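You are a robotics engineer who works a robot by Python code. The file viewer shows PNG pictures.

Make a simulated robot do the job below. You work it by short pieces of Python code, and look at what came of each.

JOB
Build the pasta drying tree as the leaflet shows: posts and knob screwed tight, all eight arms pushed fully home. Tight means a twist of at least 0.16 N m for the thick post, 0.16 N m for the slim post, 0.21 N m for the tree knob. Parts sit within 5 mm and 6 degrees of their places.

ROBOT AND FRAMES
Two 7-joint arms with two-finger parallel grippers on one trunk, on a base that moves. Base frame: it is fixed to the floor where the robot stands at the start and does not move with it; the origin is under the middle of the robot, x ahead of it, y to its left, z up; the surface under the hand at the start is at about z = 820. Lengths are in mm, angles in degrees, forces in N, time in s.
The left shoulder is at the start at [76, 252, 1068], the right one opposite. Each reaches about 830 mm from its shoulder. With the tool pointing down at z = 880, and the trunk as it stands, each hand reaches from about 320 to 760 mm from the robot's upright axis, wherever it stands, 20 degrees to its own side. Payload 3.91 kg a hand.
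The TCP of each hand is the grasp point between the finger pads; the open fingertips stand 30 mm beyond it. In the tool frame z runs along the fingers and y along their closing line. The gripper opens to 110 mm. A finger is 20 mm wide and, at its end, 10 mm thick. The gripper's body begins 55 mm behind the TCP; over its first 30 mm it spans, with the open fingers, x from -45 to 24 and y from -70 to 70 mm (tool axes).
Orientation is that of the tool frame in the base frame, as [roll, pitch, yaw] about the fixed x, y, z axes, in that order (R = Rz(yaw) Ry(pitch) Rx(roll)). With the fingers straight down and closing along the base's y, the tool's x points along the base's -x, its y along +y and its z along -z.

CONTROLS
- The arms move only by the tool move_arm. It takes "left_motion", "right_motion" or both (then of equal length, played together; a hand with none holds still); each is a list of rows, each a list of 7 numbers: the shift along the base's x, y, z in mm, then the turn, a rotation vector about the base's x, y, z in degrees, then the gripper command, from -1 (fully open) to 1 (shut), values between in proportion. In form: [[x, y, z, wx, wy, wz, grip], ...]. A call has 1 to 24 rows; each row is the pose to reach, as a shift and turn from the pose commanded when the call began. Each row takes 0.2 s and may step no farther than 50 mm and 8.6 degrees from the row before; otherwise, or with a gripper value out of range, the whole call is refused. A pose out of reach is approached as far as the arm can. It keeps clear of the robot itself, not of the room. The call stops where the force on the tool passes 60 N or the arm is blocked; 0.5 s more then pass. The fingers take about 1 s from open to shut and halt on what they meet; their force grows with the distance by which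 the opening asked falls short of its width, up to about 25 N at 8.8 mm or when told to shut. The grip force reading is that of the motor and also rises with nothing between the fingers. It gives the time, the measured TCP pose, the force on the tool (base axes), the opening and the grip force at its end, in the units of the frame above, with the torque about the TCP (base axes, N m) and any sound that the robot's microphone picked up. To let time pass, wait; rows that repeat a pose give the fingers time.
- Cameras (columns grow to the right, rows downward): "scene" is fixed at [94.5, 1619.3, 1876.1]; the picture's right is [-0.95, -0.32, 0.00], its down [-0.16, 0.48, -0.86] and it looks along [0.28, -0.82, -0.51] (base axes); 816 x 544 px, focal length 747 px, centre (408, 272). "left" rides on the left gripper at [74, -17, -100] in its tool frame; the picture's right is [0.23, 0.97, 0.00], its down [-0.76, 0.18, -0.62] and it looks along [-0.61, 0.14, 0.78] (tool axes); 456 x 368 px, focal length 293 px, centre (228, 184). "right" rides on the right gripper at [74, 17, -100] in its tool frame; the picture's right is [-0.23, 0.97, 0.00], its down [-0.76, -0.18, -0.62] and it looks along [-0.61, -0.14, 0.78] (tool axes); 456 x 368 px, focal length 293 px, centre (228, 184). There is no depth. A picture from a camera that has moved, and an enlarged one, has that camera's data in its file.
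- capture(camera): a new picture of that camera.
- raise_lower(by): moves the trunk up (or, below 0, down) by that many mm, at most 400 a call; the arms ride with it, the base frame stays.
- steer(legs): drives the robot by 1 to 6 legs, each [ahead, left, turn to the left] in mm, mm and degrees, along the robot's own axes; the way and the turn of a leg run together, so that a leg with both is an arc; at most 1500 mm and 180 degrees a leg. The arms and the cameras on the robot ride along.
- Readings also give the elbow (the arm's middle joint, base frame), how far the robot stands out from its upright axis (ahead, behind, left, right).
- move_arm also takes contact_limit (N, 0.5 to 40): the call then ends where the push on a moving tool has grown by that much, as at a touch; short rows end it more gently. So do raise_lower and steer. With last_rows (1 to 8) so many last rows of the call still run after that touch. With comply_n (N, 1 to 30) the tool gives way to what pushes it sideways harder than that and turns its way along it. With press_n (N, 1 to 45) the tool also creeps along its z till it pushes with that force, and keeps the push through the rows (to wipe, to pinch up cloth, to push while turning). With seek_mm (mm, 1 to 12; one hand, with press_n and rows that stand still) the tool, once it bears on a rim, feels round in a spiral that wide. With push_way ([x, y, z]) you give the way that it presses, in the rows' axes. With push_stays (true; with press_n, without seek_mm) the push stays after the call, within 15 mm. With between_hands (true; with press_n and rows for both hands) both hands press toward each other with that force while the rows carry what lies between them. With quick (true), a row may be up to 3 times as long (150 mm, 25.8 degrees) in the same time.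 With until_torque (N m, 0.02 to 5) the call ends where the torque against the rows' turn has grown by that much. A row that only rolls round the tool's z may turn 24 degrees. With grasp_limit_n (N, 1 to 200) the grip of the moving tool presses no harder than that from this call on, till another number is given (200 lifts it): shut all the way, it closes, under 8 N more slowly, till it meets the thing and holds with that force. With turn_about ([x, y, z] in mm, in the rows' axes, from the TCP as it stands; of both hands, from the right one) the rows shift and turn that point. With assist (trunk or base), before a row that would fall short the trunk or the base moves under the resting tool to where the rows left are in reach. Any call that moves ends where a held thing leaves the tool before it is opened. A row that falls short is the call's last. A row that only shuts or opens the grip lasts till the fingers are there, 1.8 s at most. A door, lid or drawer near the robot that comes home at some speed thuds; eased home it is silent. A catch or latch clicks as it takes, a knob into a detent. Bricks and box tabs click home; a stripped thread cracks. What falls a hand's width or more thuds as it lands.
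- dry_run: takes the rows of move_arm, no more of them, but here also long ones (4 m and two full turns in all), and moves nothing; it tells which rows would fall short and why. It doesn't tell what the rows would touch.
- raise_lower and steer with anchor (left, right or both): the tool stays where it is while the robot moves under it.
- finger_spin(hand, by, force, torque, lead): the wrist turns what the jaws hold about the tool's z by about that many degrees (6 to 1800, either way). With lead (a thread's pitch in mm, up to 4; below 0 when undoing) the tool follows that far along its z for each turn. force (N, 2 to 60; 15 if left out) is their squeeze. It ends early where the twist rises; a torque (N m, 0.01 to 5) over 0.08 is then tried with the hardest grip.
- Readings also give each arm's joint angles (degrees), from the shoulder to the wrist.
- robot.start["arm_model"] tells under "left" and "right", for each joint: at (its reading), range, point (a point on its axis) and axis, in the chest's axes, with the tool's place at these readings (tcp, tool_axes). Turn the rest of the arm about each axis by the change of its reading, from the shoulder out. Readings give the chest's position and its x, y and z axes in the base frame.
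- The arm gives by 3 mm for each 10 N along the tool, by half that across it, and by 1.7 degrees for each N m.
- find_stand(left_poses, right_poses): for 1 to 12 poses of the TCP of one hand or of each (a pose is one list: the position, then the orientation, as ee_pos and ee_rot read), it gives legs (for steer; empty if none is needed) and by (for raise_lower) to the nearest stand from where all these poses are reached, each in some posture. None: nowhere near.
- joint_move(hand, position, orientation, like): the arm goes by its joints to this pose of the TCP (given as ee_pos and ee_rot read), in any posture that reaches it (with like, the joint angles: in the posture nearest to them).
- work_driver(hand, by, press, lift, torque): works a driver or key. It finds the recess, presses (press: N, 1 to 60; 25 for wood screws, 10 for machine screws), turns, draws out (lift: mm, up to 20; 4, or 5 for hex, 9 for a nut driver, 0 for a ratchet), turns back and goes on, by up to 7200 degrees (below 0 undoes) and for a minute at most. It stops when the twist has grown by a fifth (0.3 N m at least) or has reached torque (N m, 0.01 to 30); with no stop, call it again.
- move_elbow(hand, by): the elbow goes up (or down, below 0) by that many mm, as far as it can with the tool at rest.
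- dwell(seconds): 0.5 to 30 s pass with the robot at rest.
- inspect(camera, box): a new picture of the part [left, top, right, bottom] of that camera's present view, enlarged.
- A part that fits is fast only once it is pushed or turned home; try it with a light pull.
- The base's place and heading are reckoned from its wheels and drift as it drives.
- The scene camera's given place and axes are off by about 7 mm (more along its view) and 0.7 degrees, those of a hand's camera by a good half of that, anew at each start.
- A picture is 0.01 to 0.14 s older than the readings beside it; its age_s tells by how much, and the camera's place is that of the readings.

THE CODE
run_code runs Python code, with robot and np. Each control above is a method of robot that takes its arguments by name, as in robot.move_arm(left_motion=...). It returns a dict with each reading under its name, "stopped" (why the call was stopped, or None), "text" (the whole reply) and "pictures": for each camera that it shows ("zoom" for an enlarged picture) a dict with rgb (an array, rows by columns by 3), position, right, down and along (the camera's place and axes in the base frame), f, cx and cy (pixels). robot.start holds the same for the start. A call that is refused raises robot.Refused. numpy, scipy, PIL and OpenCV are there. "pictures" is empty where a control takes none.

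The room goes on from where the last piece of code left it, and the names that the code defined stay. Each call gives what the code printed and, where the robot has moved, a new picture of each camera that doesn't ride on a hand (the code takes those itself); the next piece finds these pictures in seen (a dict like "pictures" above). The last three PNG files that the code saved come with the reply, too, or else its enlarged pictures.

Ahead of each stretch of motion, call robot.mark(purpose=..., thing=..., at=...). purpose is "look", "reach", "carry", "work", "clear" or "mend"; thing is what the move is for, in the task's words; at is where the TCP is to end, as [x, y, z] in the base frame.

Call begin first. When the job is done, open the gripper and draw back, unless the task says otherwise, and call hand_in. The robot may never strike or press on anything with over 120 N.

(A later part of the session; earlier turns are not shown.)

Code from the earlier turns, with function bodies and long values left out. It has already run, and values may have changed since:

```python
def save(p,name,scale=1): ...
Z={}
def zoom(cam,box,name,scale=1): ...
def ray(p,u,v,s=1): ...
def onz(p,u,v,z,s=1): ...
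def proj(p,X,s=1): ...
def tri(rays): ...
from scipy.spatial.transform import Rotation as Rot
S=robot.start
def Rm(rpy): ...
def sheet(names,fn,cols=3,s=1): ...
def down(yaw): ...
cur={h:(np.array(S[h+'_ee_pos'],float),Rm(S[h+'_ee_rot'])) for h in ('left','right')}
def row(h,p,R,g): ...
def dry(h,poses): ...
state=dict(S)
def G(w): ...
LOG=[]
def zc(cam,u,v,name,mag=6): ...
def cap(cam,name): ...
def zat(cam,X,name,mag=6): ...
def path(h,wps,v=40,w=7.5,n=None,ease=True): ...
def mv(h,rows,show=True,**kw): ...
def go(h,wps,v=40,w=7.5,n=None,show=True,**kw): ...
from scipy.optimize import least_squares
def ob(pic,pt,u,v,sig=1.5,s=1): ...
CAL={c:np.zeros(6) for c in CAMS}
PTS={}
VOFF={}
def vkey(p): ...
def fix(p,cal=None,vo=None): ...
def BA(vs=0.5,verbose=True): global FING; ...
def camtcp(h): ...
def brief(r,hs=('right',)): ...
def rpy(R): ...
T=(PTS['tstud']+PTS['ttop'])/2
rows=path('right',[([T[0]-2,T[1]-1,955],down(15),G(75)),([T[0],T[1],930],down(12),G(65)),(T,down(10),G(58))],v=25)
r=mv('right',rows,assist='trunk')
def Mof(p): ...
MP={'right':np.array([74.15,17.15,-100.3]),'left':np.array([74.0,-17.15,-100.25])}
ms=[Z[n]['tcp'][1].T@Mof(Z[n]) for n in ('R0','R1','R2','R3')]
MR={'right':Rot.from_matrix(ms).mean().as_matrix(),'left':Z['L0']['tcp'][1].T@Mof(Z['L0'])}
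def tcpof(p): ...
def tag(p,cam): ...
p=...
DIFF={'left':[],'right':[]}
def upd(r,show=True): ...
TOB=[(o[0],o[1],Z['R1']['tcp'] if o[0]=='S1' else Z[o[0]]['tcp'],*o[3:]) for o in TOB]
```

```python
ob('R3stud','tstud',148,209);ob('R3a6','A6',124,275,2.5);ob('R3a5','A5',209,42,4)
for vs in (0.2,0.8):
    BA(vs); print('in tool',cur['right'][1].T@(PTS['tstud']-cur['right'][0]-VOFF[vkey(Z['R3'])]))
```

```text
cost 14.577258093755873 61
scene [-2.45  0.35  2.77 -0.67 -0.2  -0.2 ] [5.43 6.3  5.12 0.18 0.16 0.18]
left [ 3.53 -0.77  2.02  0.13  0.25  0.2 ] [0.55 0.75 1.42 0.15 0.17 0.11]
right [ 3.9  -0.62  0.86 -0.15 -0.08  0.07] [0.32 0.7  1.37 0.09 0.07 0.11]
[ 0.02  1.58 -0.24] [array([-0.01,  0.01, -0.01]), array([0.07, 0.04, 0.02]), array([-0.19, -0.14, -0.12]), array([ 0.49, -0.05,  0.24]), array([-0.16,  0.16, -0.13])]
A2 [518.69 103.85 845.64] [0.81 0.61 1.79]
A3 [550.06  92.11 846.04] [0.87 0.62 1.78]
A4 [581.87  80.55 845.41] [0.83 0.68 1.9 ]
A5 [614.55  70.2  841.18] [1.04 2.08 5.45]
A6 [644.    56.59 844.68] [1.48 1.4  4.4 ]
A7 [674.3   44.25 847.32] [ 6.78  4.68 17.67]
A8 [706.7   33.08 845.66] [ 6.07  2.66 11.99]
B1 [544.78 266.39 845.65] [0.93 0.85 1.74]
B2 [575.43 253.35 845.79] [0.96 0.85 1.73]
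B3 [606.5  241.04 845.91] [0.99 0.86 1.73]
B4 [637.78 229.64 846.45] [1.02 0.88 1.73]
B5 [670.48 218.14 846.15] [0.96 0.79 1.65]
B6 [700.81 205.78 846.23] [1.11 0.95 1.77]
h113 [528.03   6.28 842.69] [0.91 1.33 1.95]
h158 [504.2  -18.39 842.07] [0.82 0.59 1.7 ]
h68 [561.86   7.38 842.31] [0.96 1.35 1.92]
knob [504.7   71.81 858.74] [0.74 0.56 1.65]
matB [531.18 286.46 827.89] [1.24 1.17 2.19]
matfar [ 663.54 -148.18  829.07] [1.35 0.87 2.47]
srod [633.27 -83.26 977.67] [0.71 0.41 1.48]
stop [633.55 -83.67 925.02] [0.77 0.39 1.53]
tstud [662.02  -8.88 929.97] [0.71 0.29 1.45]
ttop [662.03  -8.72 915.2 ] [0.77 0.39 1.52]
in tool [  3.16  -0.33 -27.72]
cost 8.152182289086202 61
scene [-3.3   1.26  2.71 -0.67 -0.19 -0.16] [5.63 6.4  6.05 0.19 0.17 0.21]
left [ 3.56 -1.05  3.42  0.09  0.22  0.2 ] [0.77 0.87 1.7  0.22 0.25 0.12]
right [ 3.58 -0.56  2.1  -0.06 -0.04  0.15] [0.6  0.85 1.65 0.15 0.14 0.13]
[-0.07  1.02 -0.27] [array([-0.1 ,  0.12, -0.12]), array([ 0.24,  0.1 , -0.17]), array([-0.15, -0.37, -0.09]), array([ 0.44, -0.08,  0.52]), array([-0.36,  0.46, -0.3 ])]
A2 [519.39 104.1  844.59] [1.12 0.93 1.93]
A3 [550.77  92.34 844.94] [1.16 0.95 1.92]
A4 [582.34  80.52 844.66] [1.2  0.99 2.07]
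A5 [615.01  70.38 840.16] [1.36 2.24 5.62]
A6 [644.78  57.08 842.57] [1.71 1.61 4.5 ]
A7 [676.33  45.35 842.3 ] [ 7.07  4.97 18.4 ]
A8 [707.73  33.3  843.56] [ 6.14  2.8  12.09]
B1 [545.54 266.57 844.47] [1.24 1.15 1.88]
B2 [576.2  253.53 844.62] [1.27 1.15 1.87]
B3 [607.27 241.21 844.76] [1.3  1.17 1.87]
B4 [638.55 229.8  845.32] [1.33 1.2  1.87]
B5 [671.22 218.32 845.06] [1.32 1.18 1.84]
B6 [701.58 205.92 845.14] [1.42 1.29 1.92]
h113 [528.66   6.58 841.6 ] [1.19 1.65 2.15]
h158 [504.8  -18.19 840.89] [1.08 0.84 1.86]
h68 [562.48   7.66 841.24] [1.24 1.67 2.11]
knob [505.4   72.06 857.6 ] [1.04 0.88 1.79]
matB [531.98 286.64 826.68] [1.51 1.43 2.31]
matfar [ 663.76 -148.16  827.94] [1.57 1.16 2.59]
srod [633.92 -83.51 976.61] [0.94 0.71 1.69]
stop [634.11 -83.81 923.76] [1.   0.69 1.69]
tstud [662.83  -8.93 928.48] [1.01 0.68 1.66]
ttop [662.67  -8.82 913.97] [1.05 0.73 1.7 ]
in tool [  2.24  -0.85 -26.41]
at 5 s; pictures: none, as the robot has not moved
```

```python
BA(0.5,False)
T=(PTS['tstud']+PTS['ttop'])/2-VOFF[vkey(Z['R3'])]; T[2]=902.5; print(T)
a=[float(x) for x in row('right',T,down(10),G(48))]
r=mv('right',[a,a[:6]+[1]],show=False);brief(r);print(cur['right'][0],rpy(cur['right'][1]))
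p=cap('right','R4');zat('right',PTS['tstud'],'R4stud');sheet(['R4','R4stud'],'a.png',2,1.5)
print(proj(fix(Z['R4stud']),PTS['tstud'],1.5)+[684,0])
```

```text
[662.91  -9.24 902.5 ]
t: 5.9
right_ee_pos: [662.2, -9.9, 901.4]
right_ee_rot: [179.9, 0.6, -170.4]
right_ft_force: [2.2, -1.4, 1.1]
right_ft_torque: [-0.07, -0.13, -0.01]
right_grip_width: 36.9
right_grasp_force: 25.1
right_joint angles: [125.6, -7.7, -95.2, 31.2, -83.5, 89.6, -150.9]
right joints allow a turn about the tool's z of: [320.0, -20.0]
[661.62  -8.35 900.79] [179.94974283554555, 0.6155570332785902, -170.3052607288681]
[937.49 293.68]
at 6 s; pictures: scene, a.png
```

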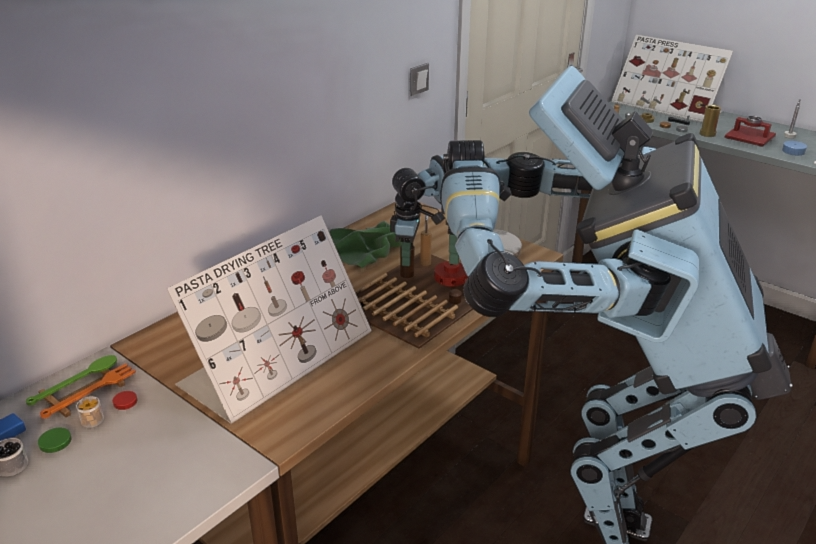

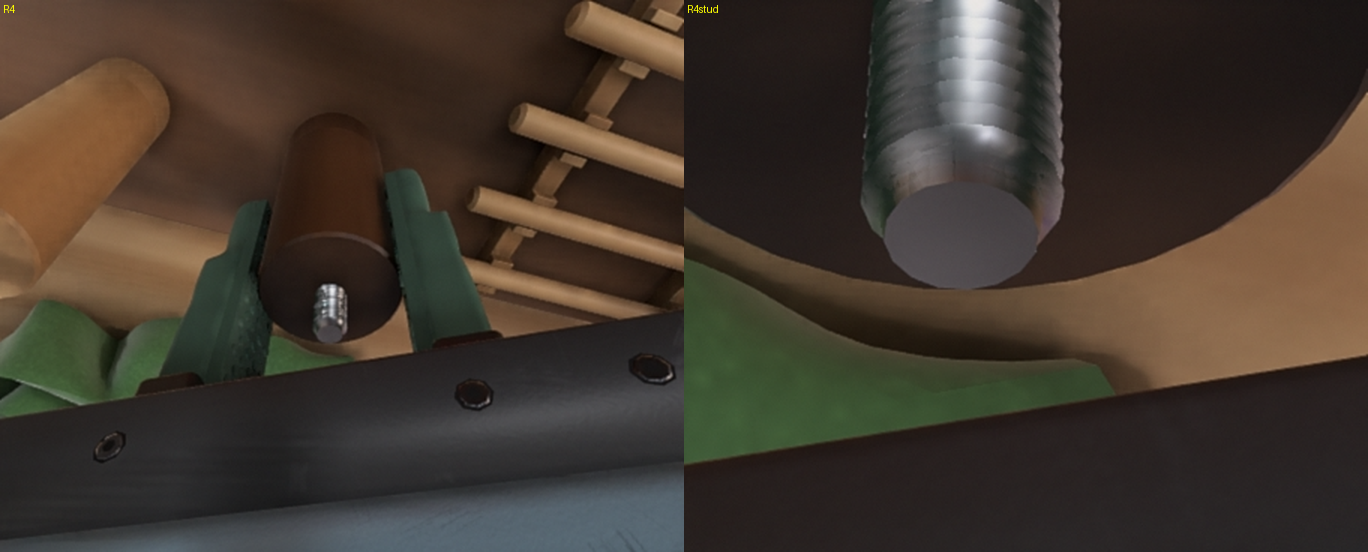

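```python
AM=S['arm_model']
def fk(h,q,full=False):
    m=AM[h];R=np.eye(3);t=np.zeros(3);pts=[]
    for i in range(7):
        a=np.array(m['axis'][i]);a=a/np.linalg.norm(a);p=np.array(m['point'][i]);pts.append(R@p+t)
        Ri=Rot.from_rotvec(a*np.radians(q[i]-m['at'][i])).as_matrix()
        t=t+R@(p-Ri@p);R=R@Ri
    out=(R@np.array(m['tcp'])+t,R@Rot.from_matrix(np.array(m['tool_axes']).T).as_matrix())
    return out+(pts,) if full else out
def fkw(h,r):
    p,R=fk(h,r[h+'_joint angles']);C=Rot.from_matrix(np.array(r['chest axes']).T).as_matrix();return C@p+r['chest position'],C@R
for r_,n in zip([S]+[LOG[0],LOG[1],LOG[2],LOG[-1]],['R0','R1','R2','R3','R4']):
    p,R=fkw('right',r_);print(n,'fk',p,np.array(rpy(R)),'read',r_['right_ee_pos'],r_['right_ee_rot'],'cam',Z[n]['tcp'][0],r_['chest position'])
zc('right',360,60,'R4a6');zc('right',385,20,'R4a5');zc('right',325,125,'R4a7');sheet(['R4a6','R4a5','R4a7'],'a.png')
print(proj(fix(Z['R4a6']),PTS['A6']),proj(fix(Z['R4a5']),PTS['A5']),Z['R4a6']['position'],Z['R4']['position'],Z['R4']['age_s'])
```

```text
R0 fk [ 401.11 -159.58 1127.12] [-179.95   -0.04 -179.89] read [402.9, -157.7, 1127.2] [180.0, -0.1, -180.0] cam [ 401.42 -157.71 1127.98] [58.5, -0.7, 1078.5]
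R1 fk [ 638.58  -28.22 1040.14] [ 179.94    0.08 -154.95] read [639.1, -27.7, 1039.5] [179.9, 0.1, -155.0] cam [ 638.98  -26.87 1041.08] [58.3, -1.0, 1078.9]
R2 fk [658.02 -10.49 983.84] [ 179.86   -0.06 -159.26] read [658.8, -9.7, 986.1] [179.8, -0.1, -159.2] cam [657.9   -8.98 984.52] [58.2, -0.8, 1078.9]
R3 fk [663.73  -7.8  901.47] [-179.73   -0.1  -169.93] read [664.1, -7.4, 900.7] [-179.7, -0.1, -169.9] cam [665.26  -8.36 902.37] [58.4, -0.7, 1078.9]
R4 fk [661.19  -9.35 901.16] [ 179.93    0.65 -170.36] read [662.2, -9.9, 901.4] [179.9, 0.6, -170.4] cam [661.62  -8.35 900.79] [58.6, -1.1, 1078.8]
[118.72 304.4 ] [198.96  78.62] [ 584.6   -4.2 1000.3] [ 584.6   -4.2 1000.3] 0.043
at 6 s; pictures: a.png
```

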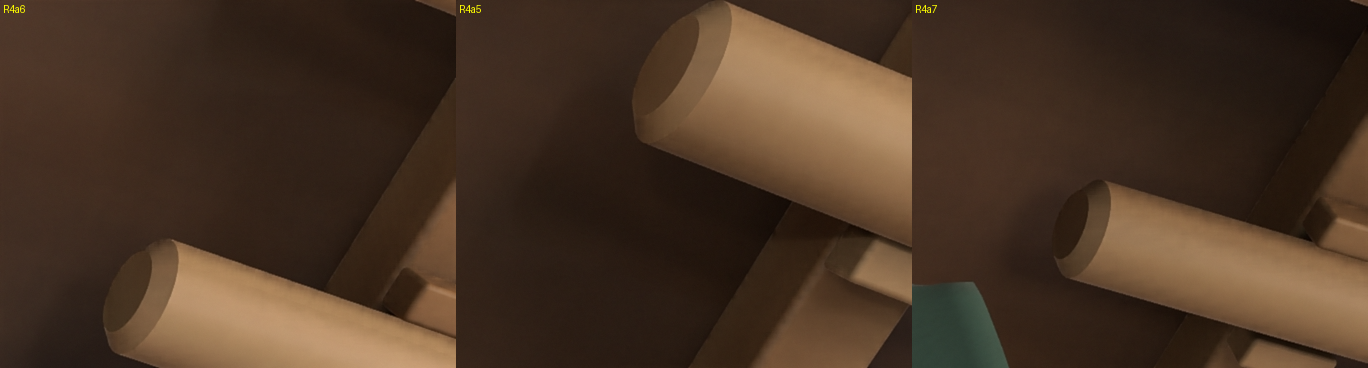

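```python
SAMP={'left':{},'right':{}}
def addsamp(h,r,p):
    SAMP[h][vkey(p)]=dict(fk=fkw(h,r),rd=(np.array(r[h+'_ee_pos'],float),Rm(r[h+'_ee_rot'])),cm=tcpof(p))
for r_,n in zip([S]+[LOG[0],LOG[1],LOG[2],LOG[-1]],['R0','R1','R2','R3','R4']): addsamp('right',r_,Z[n])
addsamp('left',S,Z['L0']);addsamp('left',LOG[0],Z['L1'])
WF=0.7;BIAS={}
def rebias():
    for h in SAMP:
        v=list(SAMP[h].values())
        BIAS[h]=(np.mean([s['fk'][1].T@((s['rd'][0]+s['cm'][0])/2-s['fk'][0]) for s in v],0),Rot.from_matrix([s['fk'][1].T@s['rd'][1] for s in v]).mean().as_matrix())
    for h in SAMP:
        for s in SAMP[h].values(): blend(h,s)
def blend(h,s):
    p=s['fk'][0]+s['fk'][1]@BIAS[h][0];R=s['fk'][1]@BIAS[h][1]
    s['best']=(WF*p+(1-WF)*(s['rd'][0]+s['cm'][0])/2,Rot.from_matrix([R,s['rd'][1],s['cm'][1]]).mean([WF,(1-WF)/2,(1-WF)/2]).as_matrix());return s['best']
def best(p): return SAMP[p['cam']][vkey(p)]['best']
def fix(p,cal=None,vo=None):
    h=p['cam'];c=(cal or CAL)[h]
    if h=='scene': M=np.array([p['right'],p['down'],p['along']]).T;pos=np.array(p['position'])
    else: t,R=best(p);M=R@MR[h];pos=t+R@MP[h]
    M2=M@Rot.from_rotvec(np.radians(c[3:])).as_matrix()
    q=dict(p); q['position']=pos+M@c[:3]+(VOFF if vo is None else vo).get(vkey(p),0); q['right'],q['down'],q['along']=M2.T; return q
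ob('R4a6','A6',128,291,2.5);ob('R4a5','A5',210,65,2.5);ob('R4a7','A7',159,225,2.5);ob('R4stud','tstud',961-684,236,6,1.5)
for WF in (0.0,0.33,0.7,1.0):
    rebias();TOB=[(o[0],o[1],best(Z['R1']) if o[0]=='S1' else best(Z[o[0]]),*o[3:]) for o in TOB]
    import io,contextlib
    f=io.StringIO()
    with contextlib.redirect_stdout(f): BA(0.15)
    print(WF,'\n'.join(f.getvalue().split('\n')[:5]),PTS['tstud'])
print(BIAS)
```

```text
0.0 cost 13.617343980513777 69
scene [-4.01  2.65  1.18 -0.65 -0.18 -0.15] [5.53 6.41 4.92 0.19 0.17 0.18]
left [ 3.87 -1.16  3.42  0.05  0.12  0.17] [0.52 0.73 1.32 0.14 0.16 0.11]
right [ 3.61 -0.19  2.46  0.08  0.01  0.2 ] [0.27 0.68 1.26 0.08 0.06 0.1 ]
[-0.08  1.01 -0.23] [array([-0., -0., -0.]), array([ 0.01, -0.02,  0.01]), array([ 0.04, -0.07,  0.07]), array([-0.14,  0.08, -0.15]), array([ 0.1 , -0.03,  0.08]), array([-0.01,  0.02, -0.01])] [663.11  -8.84 927.56]
0.33 cost 12.333776592042504 69
scene [-3.39  2.44  2.05 -0.66 -0.2  -0.17] [5.48 6.39 4.91 0.19 0.16 0.18]
left [ 3.76 -1.15  3.63  0.07  0.15  0.19] [0.52 0.73 1.33 0.14 0.16 0.11]
right [ 3.27 -0.12  2.71  0.11  0.11  0.26] [0.26 0.68 1.26 0.08 0.06 0.1 ]
[-0.09  0.92 -0.22] [array([-0.01,  0.  ,  0.  ]), array([ 0.  , -0.01,  0.01]), array([ 0.03, -0.09,  0.04]), array([-0.15,  0.16, -0.08]), array([ 0.08, -0.02,  0.07]), array([ 0.01, -0.04, -0.04])] [663.12  -8.79 927.54]
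0.7 cost 14.256400653589795 69
scene [-2.64  2.17  3.01 -0.67 -0.22 -0.18] [5.43 6.37 4.92 0.19 0.16 0.18]
left [ 3.63 -1.14  3.83  0.09  0.2   0.21] [0.52 0.73 1.34 0.14 0.16 0.11]
right [ 2.9  -0.03  2.95  0.14  0.23  0.33] [0.27 0.68 1.28 0.08 0.06 0.1 ]
[-0.11  0.83 -0.22] [array([-0.01,  0.  ,  0.  ]), array([-0., -0.,  0.]), array([ 0.03, -0.11,  0.01]), array([-0.14,  0.26, -0.  ]), array([ 0.06, -0.01,  0.07]), array([ 0.03, -0.1 , -0.08])] [663.12  -8.73 927.53]
1.0 cost 18.339827492419275 69
scene [-2.    1.95  3.74 -0.68 -0.24 -0.18] [5.4  6.36 4.94 0.19 0.16 0.18]
left [ 3.51 -1.11  3.94  0.11  0.23  0.23] [0.52 0.73 1.35 0.14 0.16 0.11]
right [2.61 0.04 3.09 0.17 0.32 0.38] [0.27 0.69 1.29 0.08 0.06 0.1 ]
[-0.12  0.78 -0.22] [array([-0.02,  0.01,  0.  ]), array([-0.,  0., -0.]), array([ 0.03, -0.11, -0.02]), array([-0.14,  0.36,  0.06]), array([0.04, 0.  , 0.07]), array([ 0.04, -0.16, -0.11])] [663.11  -8.68 927.56]
{'left': (array([-0.27, -0.16,  0.03]), array([[ 1., -0., -0.],
       [ 0.,  1.,  0.],
       [ 0., -0.,  1.]])), 'right': (array([-0.85,  0.67, -0.42]), array([[ 1., -0.,  0.],
       [ 0.,  1.,  0.],
       [-0., -0.,  1.]]))}
at 6 s; pictures: none, as the robot has not moved
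```

```python
WF=0.35;rebias();TOB=[(o[0],o[1],best(Z['R1']) if o[0]=='S1' else best(Z[o[0]]),*o[3:]) for o in TOB];BA(0.4,False)
def upd(r,show=True):
    state.update(r); LOG.append({k:v for k,v in r.items() if k!='pictures'})
    for h in ('left','right'):
        p=robot.capture(camera=h)['pictures'][h];p['cam']=h;addsamp(h,r,p);cur[h]=blend(h,SAMP[h][vkey(p)])
    if show: print(r['text'])
    return r
def tag(p,cam):
    p['cam']=cam
    if cam!='scene':
        if vkey(p) not in SAMP[cam]: addsamp(cam,state,p);blend(cam,SAMP[cam][vkey(p)])
        p['tcp']=best(p)
    return p
upd(r,False)
def where(h='right'): print(h,cur[h][0],np.array(rpy(cur[h][1])))
where();print(PTS['tstud'],PTS['ttop'],VOFF[vkey(Z['R4'])])
GR=(cur['right'][0]+VOFF[vkey(Z['R4'])],cur['right'][1].copy())
def safe(h,wps,v=40,w=7.5,n=None,**kw):
    rows=path(h,wps,v,w,n);t=robot.dry_run(**{h+'_motion':rows})['text']
    if 'every row is in reach' not in t: print('DRY:',t);raise SystemExit
    r=mv(h,rows,False,**kw);brief(r,(h,));where(h);return r
robot.mark(purpose='carry',thing='thick post',at=[487,-234,930])
r=safe('right',[([657,-9,936],down(10),1),([590,-18,980],down(10),1),([501,-205,972],down(10),1)],v=35)
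p=cap('right','R5');save(p,'a.png',2)
zat('right',[487,-234,850],'R5base');zc('right',220,212,'R5stud');sheet(['R5base','R5stud'],'b.png',2,1.5)
```

```text
right [661.91  -8.92 901.27] [ 179.92    0.61 -170.36]
[663.01  -8.74 927.66] [662.73  -8.6  913.25] [ 0.14 -0.09  0.32]
t: 8.6
right_ee_pos: [501.3, -206.4, 969.7]
right_ee_rot: [-179.8, -0.4, -169.9]
right_ft_force: [-0.2, -0.9, 0.0]
right_ft_torque: [0.0, -0.03, 0.01]
right_grip_width: 36.9
right_grasp_force: 25.2
right_joint angles: [133.0, 43.5, -88.6, 104.6, -79.6, 97.0, -128.3]
right joints allow a turn about the tool's z of: [310.0, -40.0]
right [ 501.64 -205.96  970.57] [-179.86   -0.39 -169.91]
at 9 s; pictures: scene, a.png, b.png
```

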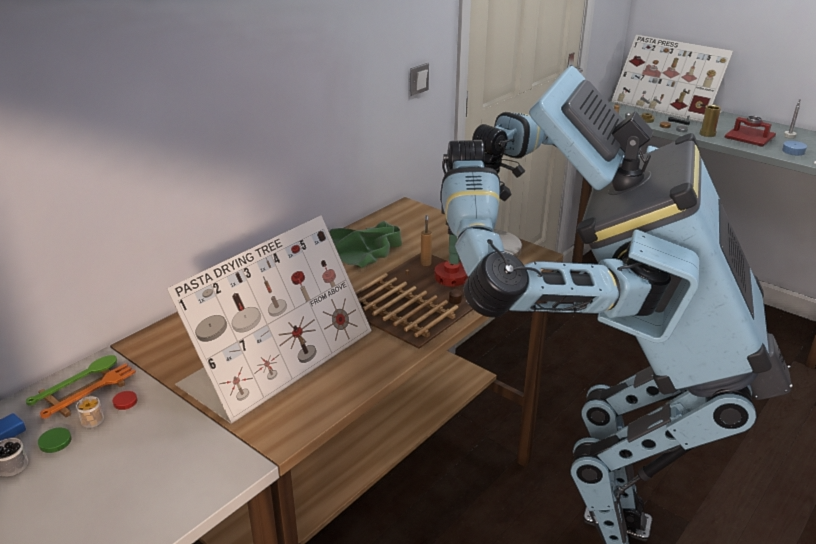

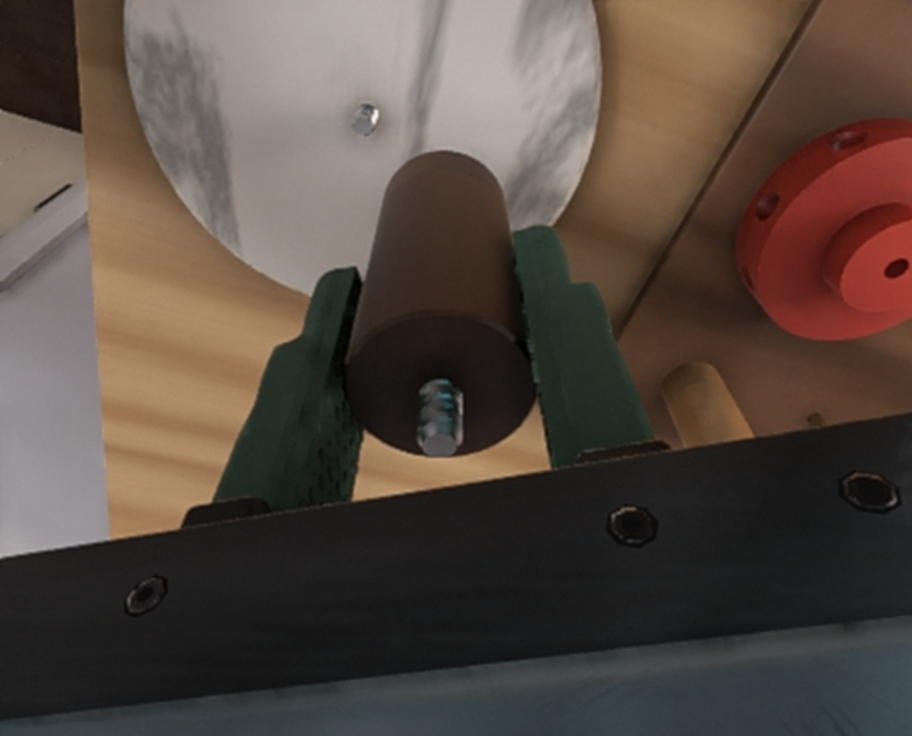

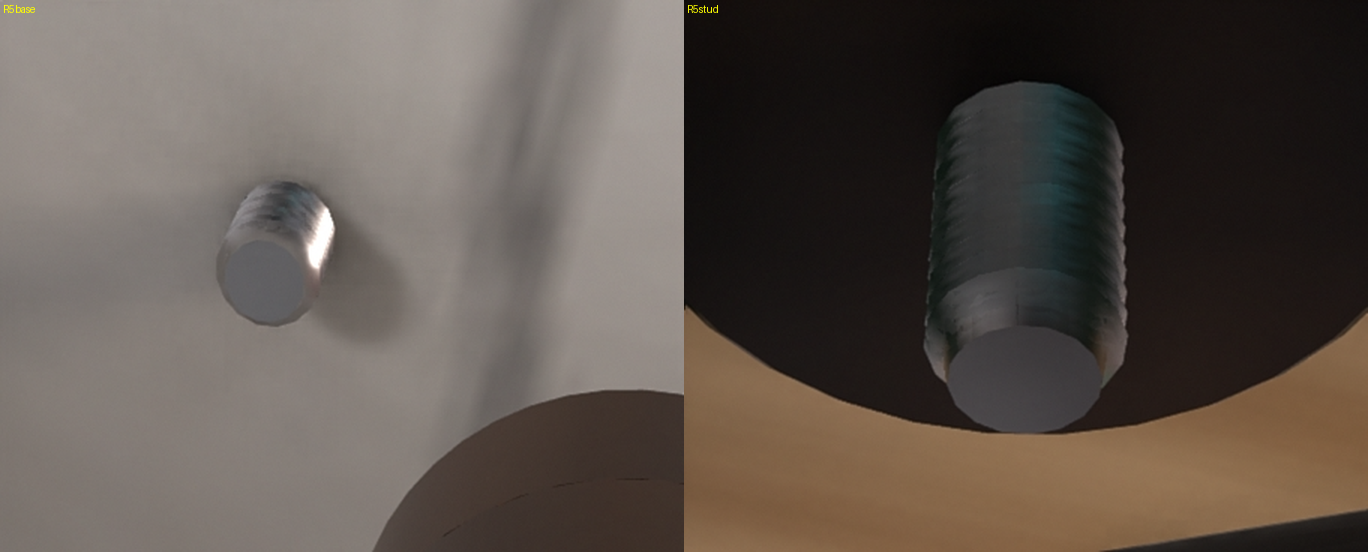

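```python
ob('R5base','bstud',265,282,1.5,1.5);ob('rstud','bstud',222,207)
zc('right',415,85,'R5hub1');zc('right',425,134,'R5hub2');zc('right',222,90,'R5foot');zc('right',80,60,'R5e1');zc('right',290,70,'R5e2');zc('right',130,125,'R5e3')
sheet(['R5hub1','R5hub2','R5foot','R5e1','R5e2','R5e3'],'a.png')
p=zc('scene',500,245,'S5');save(p,'b.png',1.5)
print(tri([ray(fix(Z['R5base']),265,282,1.5),ray(fix(Z['rstud']),222,207)]))
```

```text
(array([ 486.25, -233.94,  855.6 ]), [0.5, 0.5])
at 9 s; pictures: a.png, b.png
```

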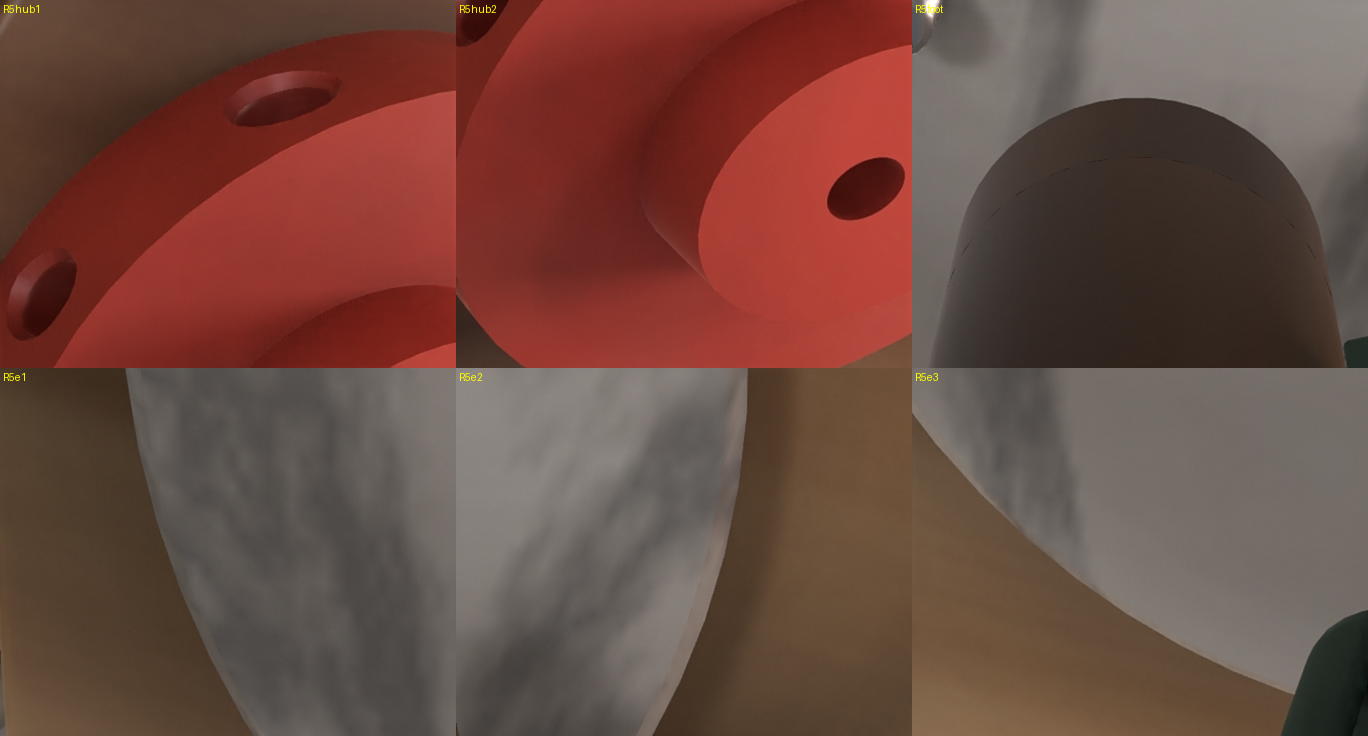

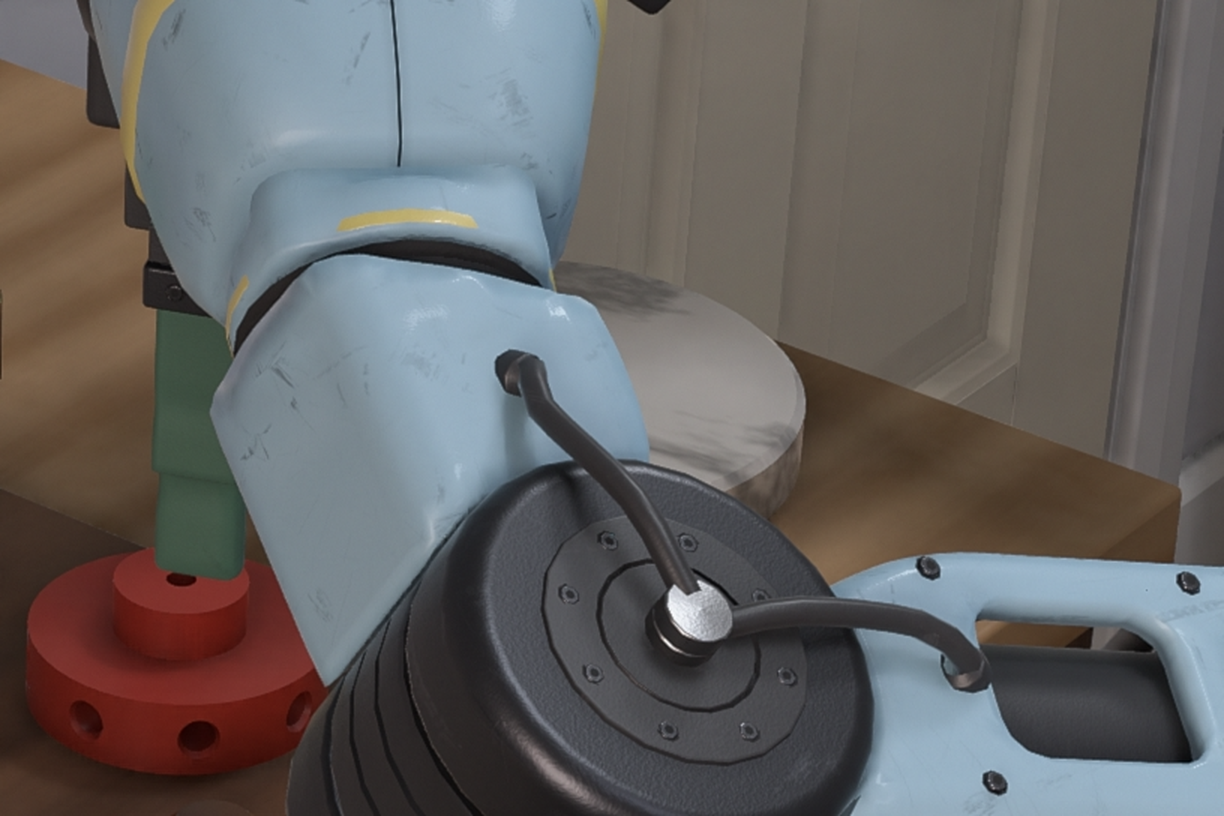

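```python
ob('R5hub1','h203',283,99,2);ob('R5hub1','h248',42,295,2);ob('R0hub','h203',188,126,2);ob('R0hub','h248',92,247,2);ob('R5hub2','hubtop',410,189);ob('s2','hubtop',914,41,1,1.5)
BA(0.4)
def circfit(pts,x0,fixz=None,fixr=None):
    def un(x): return x[0],x[1],(x[2] if fixz is None else fixz),(x[3] if fixr is None else fixr)
    def res(x):
        cx,cy,z,rr=un(x);return [np.hypot(*(onz(fix(Z[n]),u,v,z,s)[:2]-(cx,cy)))-rr for n,u,v,s in pts]
    s=least_squares(res,x0);return np.array(un(s.x)),np.array(s.fun)
pts=[('R5e2',*q,1) for q in ((279,32),(262,152),(234,252),(184,360))]+[('R5e3',*q,1) for q in ((188,222),(378,323),(28,75))]+[('r1',*q,2) for q in ((440,75),(145,340),(480,688),(781,420),(210,190))]+[('S5',*q,1.5) for q in ((600,266),(700,293),(770,337),(735,484))]
print(circfit(pts,[487,-234,843,82]))
t,R=cur['right'];t=t+VOFF[vkey(Z['R5'])]
f=circfit([('R5foot',*q,1) for q in ((229,98),(63,200),(393,190))]+[('R5base',*q,1.5) for q in ((375,550),(440,465),(520,413),(620,390))],[500,-205,897,19],fixz=t[2]-74)
print(f,R.T@(f[0][:3]-t))
print('stud in tool',R.T@(onz(fix(Z['R5stud']),1024-684,379,t[2]+26.2,1.5)-t))
print('at grasp',GR[1].T@(PTS['tstud']-GR[0]),GR[1].T@(np.r_[PTS['ttop'][:2],826]-GR[0]))
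```

```text
cost 11.20373496998001 73
scene [-2.91  2.39  1.12 -0.66 -0.21 -0.19] [5.48 6.41 5.12 0.19 0.16 0.19]
left [ 3.63 -1.05  3.23  0.09  0.2   0.19] [0.61 0.78 1.53 0.17 0.19 0.11]
right [3.52 0.05 2.42 0.1  0.08 0.22] [0.36 0.71 1.49 0.11 0.09 0.11]
[-0.07  1.07 -0.26] [array([-0.05,  0.02, -0.  ]), array([-0.22, -0.12,  0.06]), array([0.27, 0.37, 0.04]), array([-0.04, -0.15,  0.12]), array([-0.19,  0.22, -0.21]), array([ 0.11, -0.15,  0.27]), array([ 0.06, -0.11, -0.3 ])]
A2 [519.37 104.53 843.87] [0.9  0.68 1.82]
A3 [550.78  92.76 844.18] [0.96 0.69 1.81]
A4 [582.27  80.9  843.98] [0.94 0.76 1.94]
A5 [614.55  69.75 842.98] [1.01 1.66 4.09]
A6 [644.44  57.31 843.27] [1.36 1.24 3.63]
A7 [675.39  45.09 844.29] [1.46 0.85 2.93]
A8 [707.7   33.7  843.01] [ 5.97  2.69 11.88]
B1 [545.51 267.   843.58] [1.03 0.91 1.78]
B2 [576.2  253.96 843.73] [1.06 0.91 1.77]
B3 [607.3  241.65 843.87] [1.09 0.93 1.77]
B4 [638.61 230.25 844.42] [1.11 0.95 1.76]
B5 [671.27 218.85 844.24] [1.06 0.89 1.71]
B6 [701.73 206.38 844.22] [1.19 1.03 1.81]
bstud [ 486.52 -233.98  855.12] [1.31 0.89 3.64]
h113 [528.69   6.99 840.94] [1.   1.4  2.01]
h158 [504.85 -17.99 840.11] [0.9  0.63 1.75]
h203 [506.14 -52.25 839.8 ] [1.01 0.88 2.21]
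h248 [531.15 -75.51 839.3 ] [1.19 0.86 2.4 ]
h68 [562.55   8.05 840.54] [1.05 1.42 1.97]
hubtop [546.74 -34.24 867.83] [0.85 0.72 1.62]
knob [505.43  72.44 856.83] [0.84 0.63 1.69]
matB [531.94 287.05 825.77] [1.33 1.22 2.23]
matfar [ 663.67 -147.84  827.1 ] [1.38 0.92 2.51]
srod [634.14 -83.32 976.13] [0.78 0.51 1.58]
stop [634.36 -83.65 922.95] [0.83 0.48 1.59]
tstud [663.17  -8.65 927.6 ] [0.8  0.42 1.53]
ttop [662.89  -8.56 913.14] [0.85 0.5  1.59]
(array([ 485.42, -233.71,  841.93,   84.05]), array([-0.53, -0.83, -0.91, -1.09,  0.13,  0.58,  0.29,  1.42, -2.17,
        0.46,  1.07, -2.82,  0.6 ,  1.09,  0.47,  2.24]))
(array([ 502.41, -205.51,  896.61,   19.24]), array([ 0.03, -0.11, -0.02,  0.15, -0.07, -0.02,  0.04])) [-1.02  0.17 73.99]
stud in tool [ -0.4    0.48 -26.2 ]
at grasp [ -1.44   0.21 -26.  ] [-0.09  0.19 75.59]
at 9 s; pictures: none, as the robot has not moved
```

```python
AX=np.array([486.4,-233.9])
Rt=down(20);off=Rt@np.array([-0.6,0.2,75])
P=np.r_[AX-off[:2],936]
r=safe('right',[(P+[1,2,14],Rt,1),(P,Rt,1)],v=22)
def line(h,p,R,g,step=2.0):
    p=np.array(p,float);n=max(1,int(np.ceil(np.linalg.norm(p-cur[h][0])/step)));a=np.array(row(h,p,R,g))
    return [[float(x) for x in a[:6]*(i+1)/n]+[g] for i in range(n)]
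def descend(h,xy,z,R,g,step=2.0):
    z0=cur[h][0][2];n=max(1,int(np.ceil(abs(z0-z)/step)))
    return [[float(x) for x in row(h,[xy[0],xy[1],z0+(z-z0)*(i+1)/n],R,g)] for i in range(n)]
r=mv('right',descend('right',P,916,Rt,1),False,contact_limit=4);brief(r);where()
p=cap('right','R6');save(p,'a.png',2)
```

```text
t: 9.9
right_ee_pos: [484.6, -234.2, 937.0]
right_ee_rot: [179.7, 0.1, -160.2]
right_ft_force: [0.0, -0.7, -0.8]
right_ft_torque: [-0.01, -0.01, 0.02]
right_grip_width: 36.9
right_grasp_force: 25.4
right_joint angles: [130.6, 50.1, -90.6, 110.8, -82.4, 93.4, -139.0]
right joints allow a turn about the tool's z of: [310.0, -30.0]
right [ 484.52 -233.77  937.5 ] [ 179.62    0.06 -160.14]
t: 11.6
right_ee_pos: [486.1, -233.6, 928.0]
right_ee_rot: [-179.9, 0.1, -160.1]
right_ft_force: [-0.5, 0.8, -1.1]
right_ft_torque: [0.02, 0.04, 0.02]
right_grip_width: 36.9
right_grasp_force: 24.9
right_joint angles: [129.7, 49.8, -90.9, 110.8, -83.6, 93.0, -138.8]
right joints allow a turn about the tool's z of: [310.0, -30.0]
stopped in row 6 (right hand): the force on the tool changed by as much as was asked; the commanded pose now lies on the row's line, as far along as the tool got
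right [ 486.02 -233.26  929.07] [-179.9     0.04 -160.09]
at 12 s; pictures: scene, a.png
```

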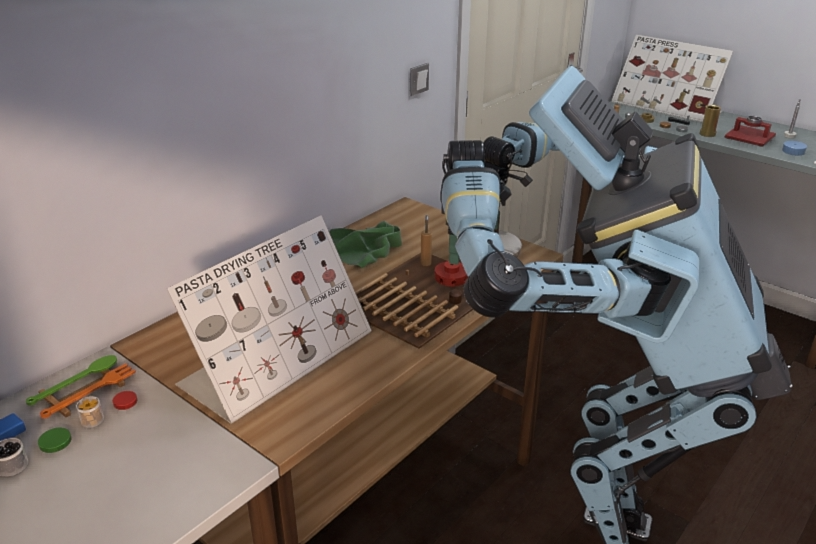

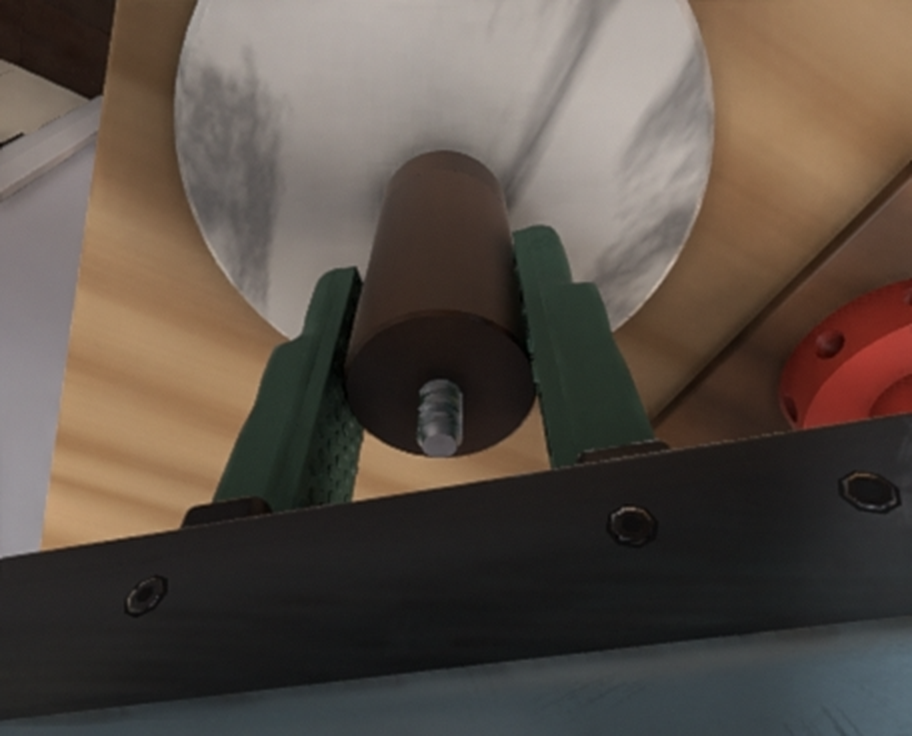

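```python
robot.mark(purpose='work',thing='thick post',at=[486,-234,922])
r=mv('right',[[0,0,0,0,0,0,1]]*3,False,press_n=8,seek_mm=3);brief(r);where()
p=cap('right','R7');save(p,'a.png',2)
```

```text
t: 18.2
right_ee_pos: [485.5, -234.5, 920.5]
right_ee_rot: [-180.0, 0.5, -160.3]
right_ft_force: [0.4, 3.5, -0.6]
right_mean force: [-1.72, 0.78, 6.27]
right_ft_torque: [0.1, -0.01, -0.01]
right_grip_width: 36.9
right_grasp_force: 24.7
right_joint angles: [128.1, 50.4, -90.3, 111.6, -85.0, 92.2, -138.4]
right joints allow a turn about the tool's z of: [310.0, -30.0]
the right tool went since the first touch: [-0.4, -0.5, -0.1]
stopped in row 3 (right hand): it sank and bears again, or is held from two sides; the commanded pose is now the measured one
right [ 485.15 -233.43  920.8 ] [ 179.91    0.54 -160.32]
at 18 s; pictures: scene, a.png
```

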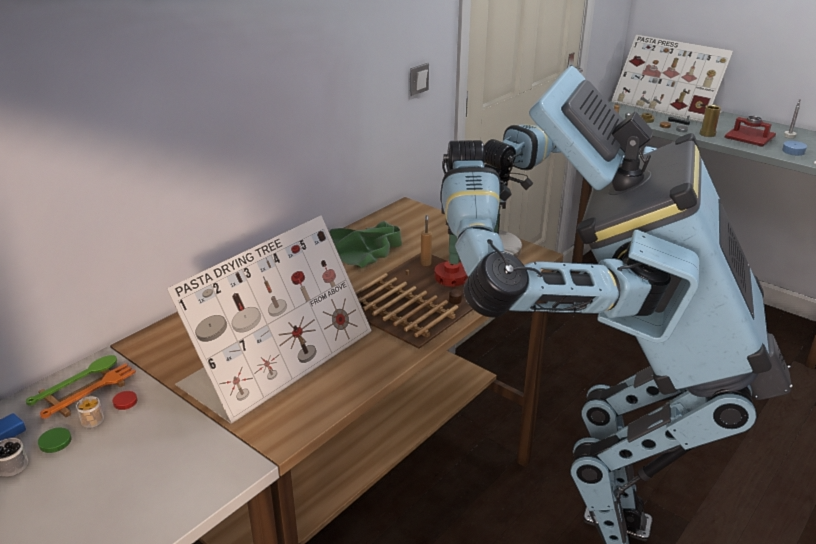

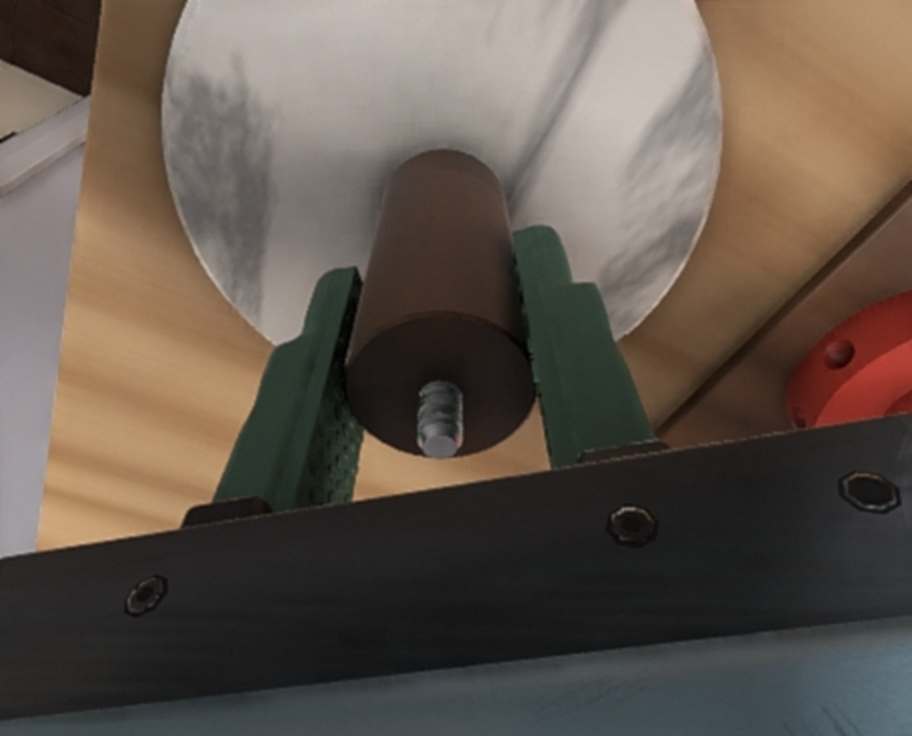

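```python
zc('right',220,212,'R7stud')
r=upd(robot.finger_spin(hand='right',by=1440,force=20,torque=0.26,lead=1.25),False);brief(r);where()
p=cap('right','R8');save(p,'a.png',2)
```

```text
t: 61.2
right_ee_pos: [486.2, -234.0, 918.2]
right_ee_rot: [179.8, -0.7, 89.6]
right_ft_force: [0.1, 0.5, 0.3]
right_mean force: [0.53, 0.04, -0.25]
right_ft_torque: [0.0, -0.02, -0.03]
right_grip_width: 56.2
right_grasp_force: 0.0
right_joint angles: [102.7, 45.8, -58.3, 111.4, -96.2, 110.2, -28.9]
fingers rolled: 1064.0
strokes: 8
stopped: the twist at the wrist rose to the torque asked for
right [ 485.33 -234.02  918.41] [179.8   -0.8   89.63]
at 61 s; pictures: scene, a.png
```

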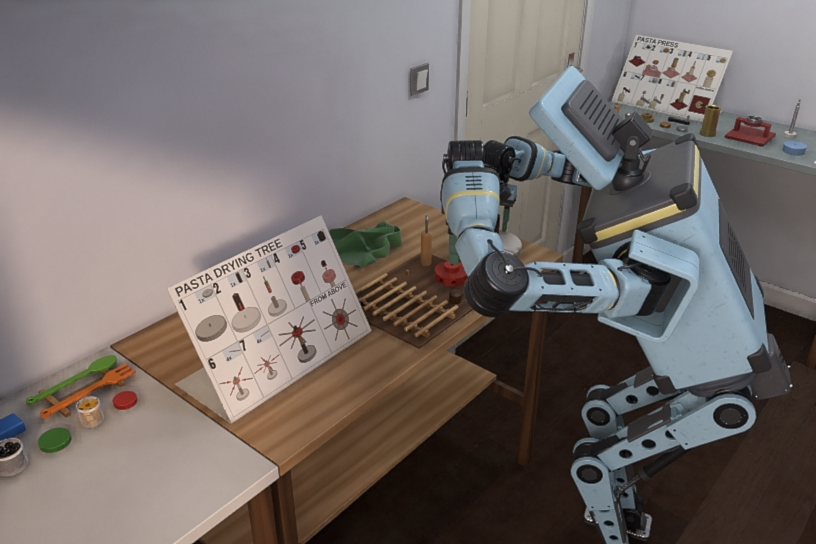

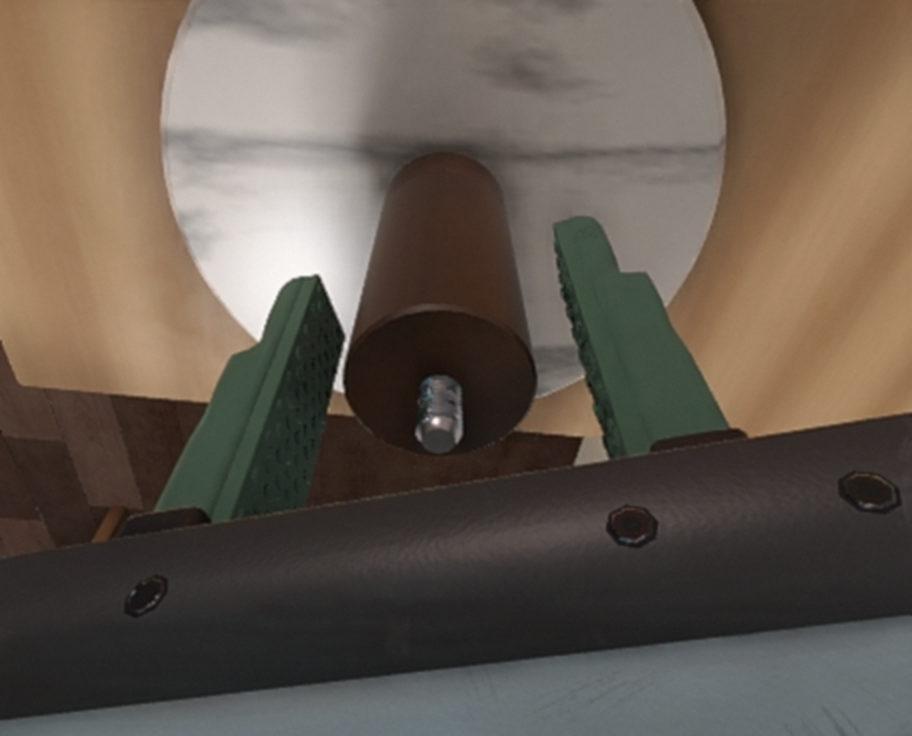

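```python
zc('right',220,210,'R8stud');zc('right',222,90,'R8foot');sheet(['R8stud','R8foot','R7stud'],'a.png')
for n,a,b in (('R7',(590,30),(520,180)),('R8',(250,145),(650,151))):
    A_,B_=onz(fix(Z[n]),*a,842,2),onz(fix(Z[n]),*b,842,2);print(A_,B_,np.degrees(np.arctan2(*(B_-A_)[1::-1])))
print(circfit([('R8',*q,2) for q in ((162,130),(726,140),(193,0),(694,0),(245,343),(672,300),(560,392))],[486,-234,842,85],fixz=840))
```

```text
[ 433.46 -199.44  842.  ] [ 475.47 -210.57  842.  ] -14.838004311557365
[ 435.15 -201.09  842.  ] [ 549.03 -230.6   842.  ] -14.530302125046097
(array([ 484.27, -236.54,  840.  ,   87.06]), array([-1.35,  0.22, -0.42,  1.19,  1.88, -0.8 , -0.72]))
at 61 s; pictures: a.png
```

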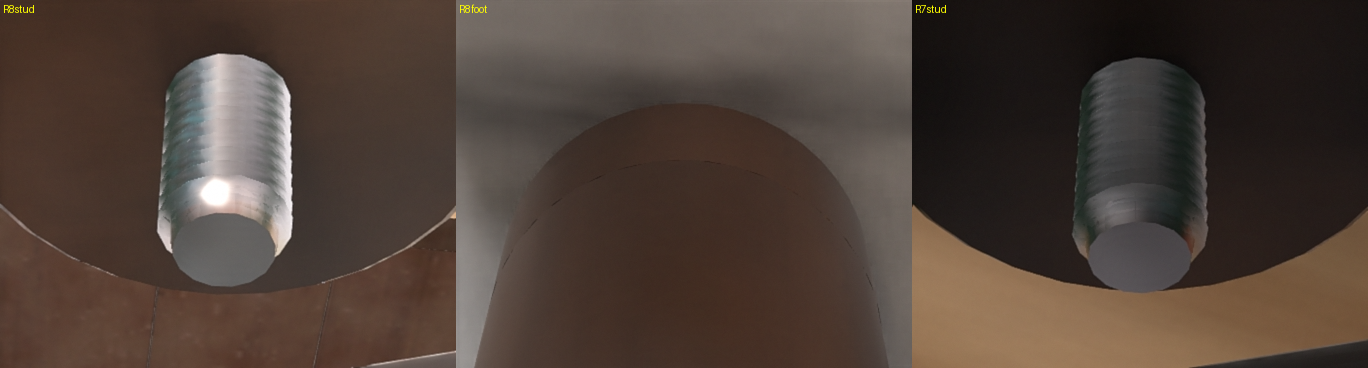

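```python
for z in (942,944,946): print(onz(fix(Z['R8stud']),224,249,z))
t,R=Z['R7stud']['tcp'];print(R.T@(onz(fix(Z['R7stud']),228,256,t[2]+26.2)-t))
print(circfit([('R8foot',*q,1) for q in ((229,103),(66,200),(390,200))],[486,-234,842,19],fixz=843))
SL=np.array([634.3,-83.5,925.5])
robot.mark(purpose='reach',thing='slim post',at=list(SL))
p0=cur['right'][0]
r=safe('right',[([p0[0],p0[1],985],down(-75),G(60)),([600,-112,1015],down(0),G(65)),([631,-85,1000],down(12),G(65)),([SL[0],SL[1],965],down(15),G(60))],v=40,w=8)
p=cap('right','R9');zat('right',PTS['srod'],'R9rod');sheet(['R9','R9rod'],'a.png',2,1.5);print(proj(fix(Z['R9rod']),PTS['srod'],1.5)+[684,0])
```

```text
[ 485.18 -235.99  942.  ]
[ 485.72 -234.08  944.  ]
[ 486.26 -232.18  946.  ]
[ -0.7    0.48 -26.19]
(array([ 485.4 , -234.38,  843.  ,   18.75]), array([-0.,  0.,  0.]))
t: 64.8
right_ee_pos: [635.3, -83.1, 965.0]
right_ee_rot: [-179.7, 0.1, -164.9]
right_ft_force: [0.0, 0.1, -0.2]
right_ft_torque: [-0.01, -0.02, -0.01]
right_grip_width: 60.5
right_grasp_force: 0.1
right_joint angles: [129.0, 10.8, -86.0, 57.5, -87.3, 98.3, -147.9]
right joints allow a turn about the tool's z of: [320.0, -20.0]
right [634.79 -82.66 964.93] [-179.7     0.08 -164.96]
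[938.13 275.09]
at 65 s; pictures: scene, a.png
```

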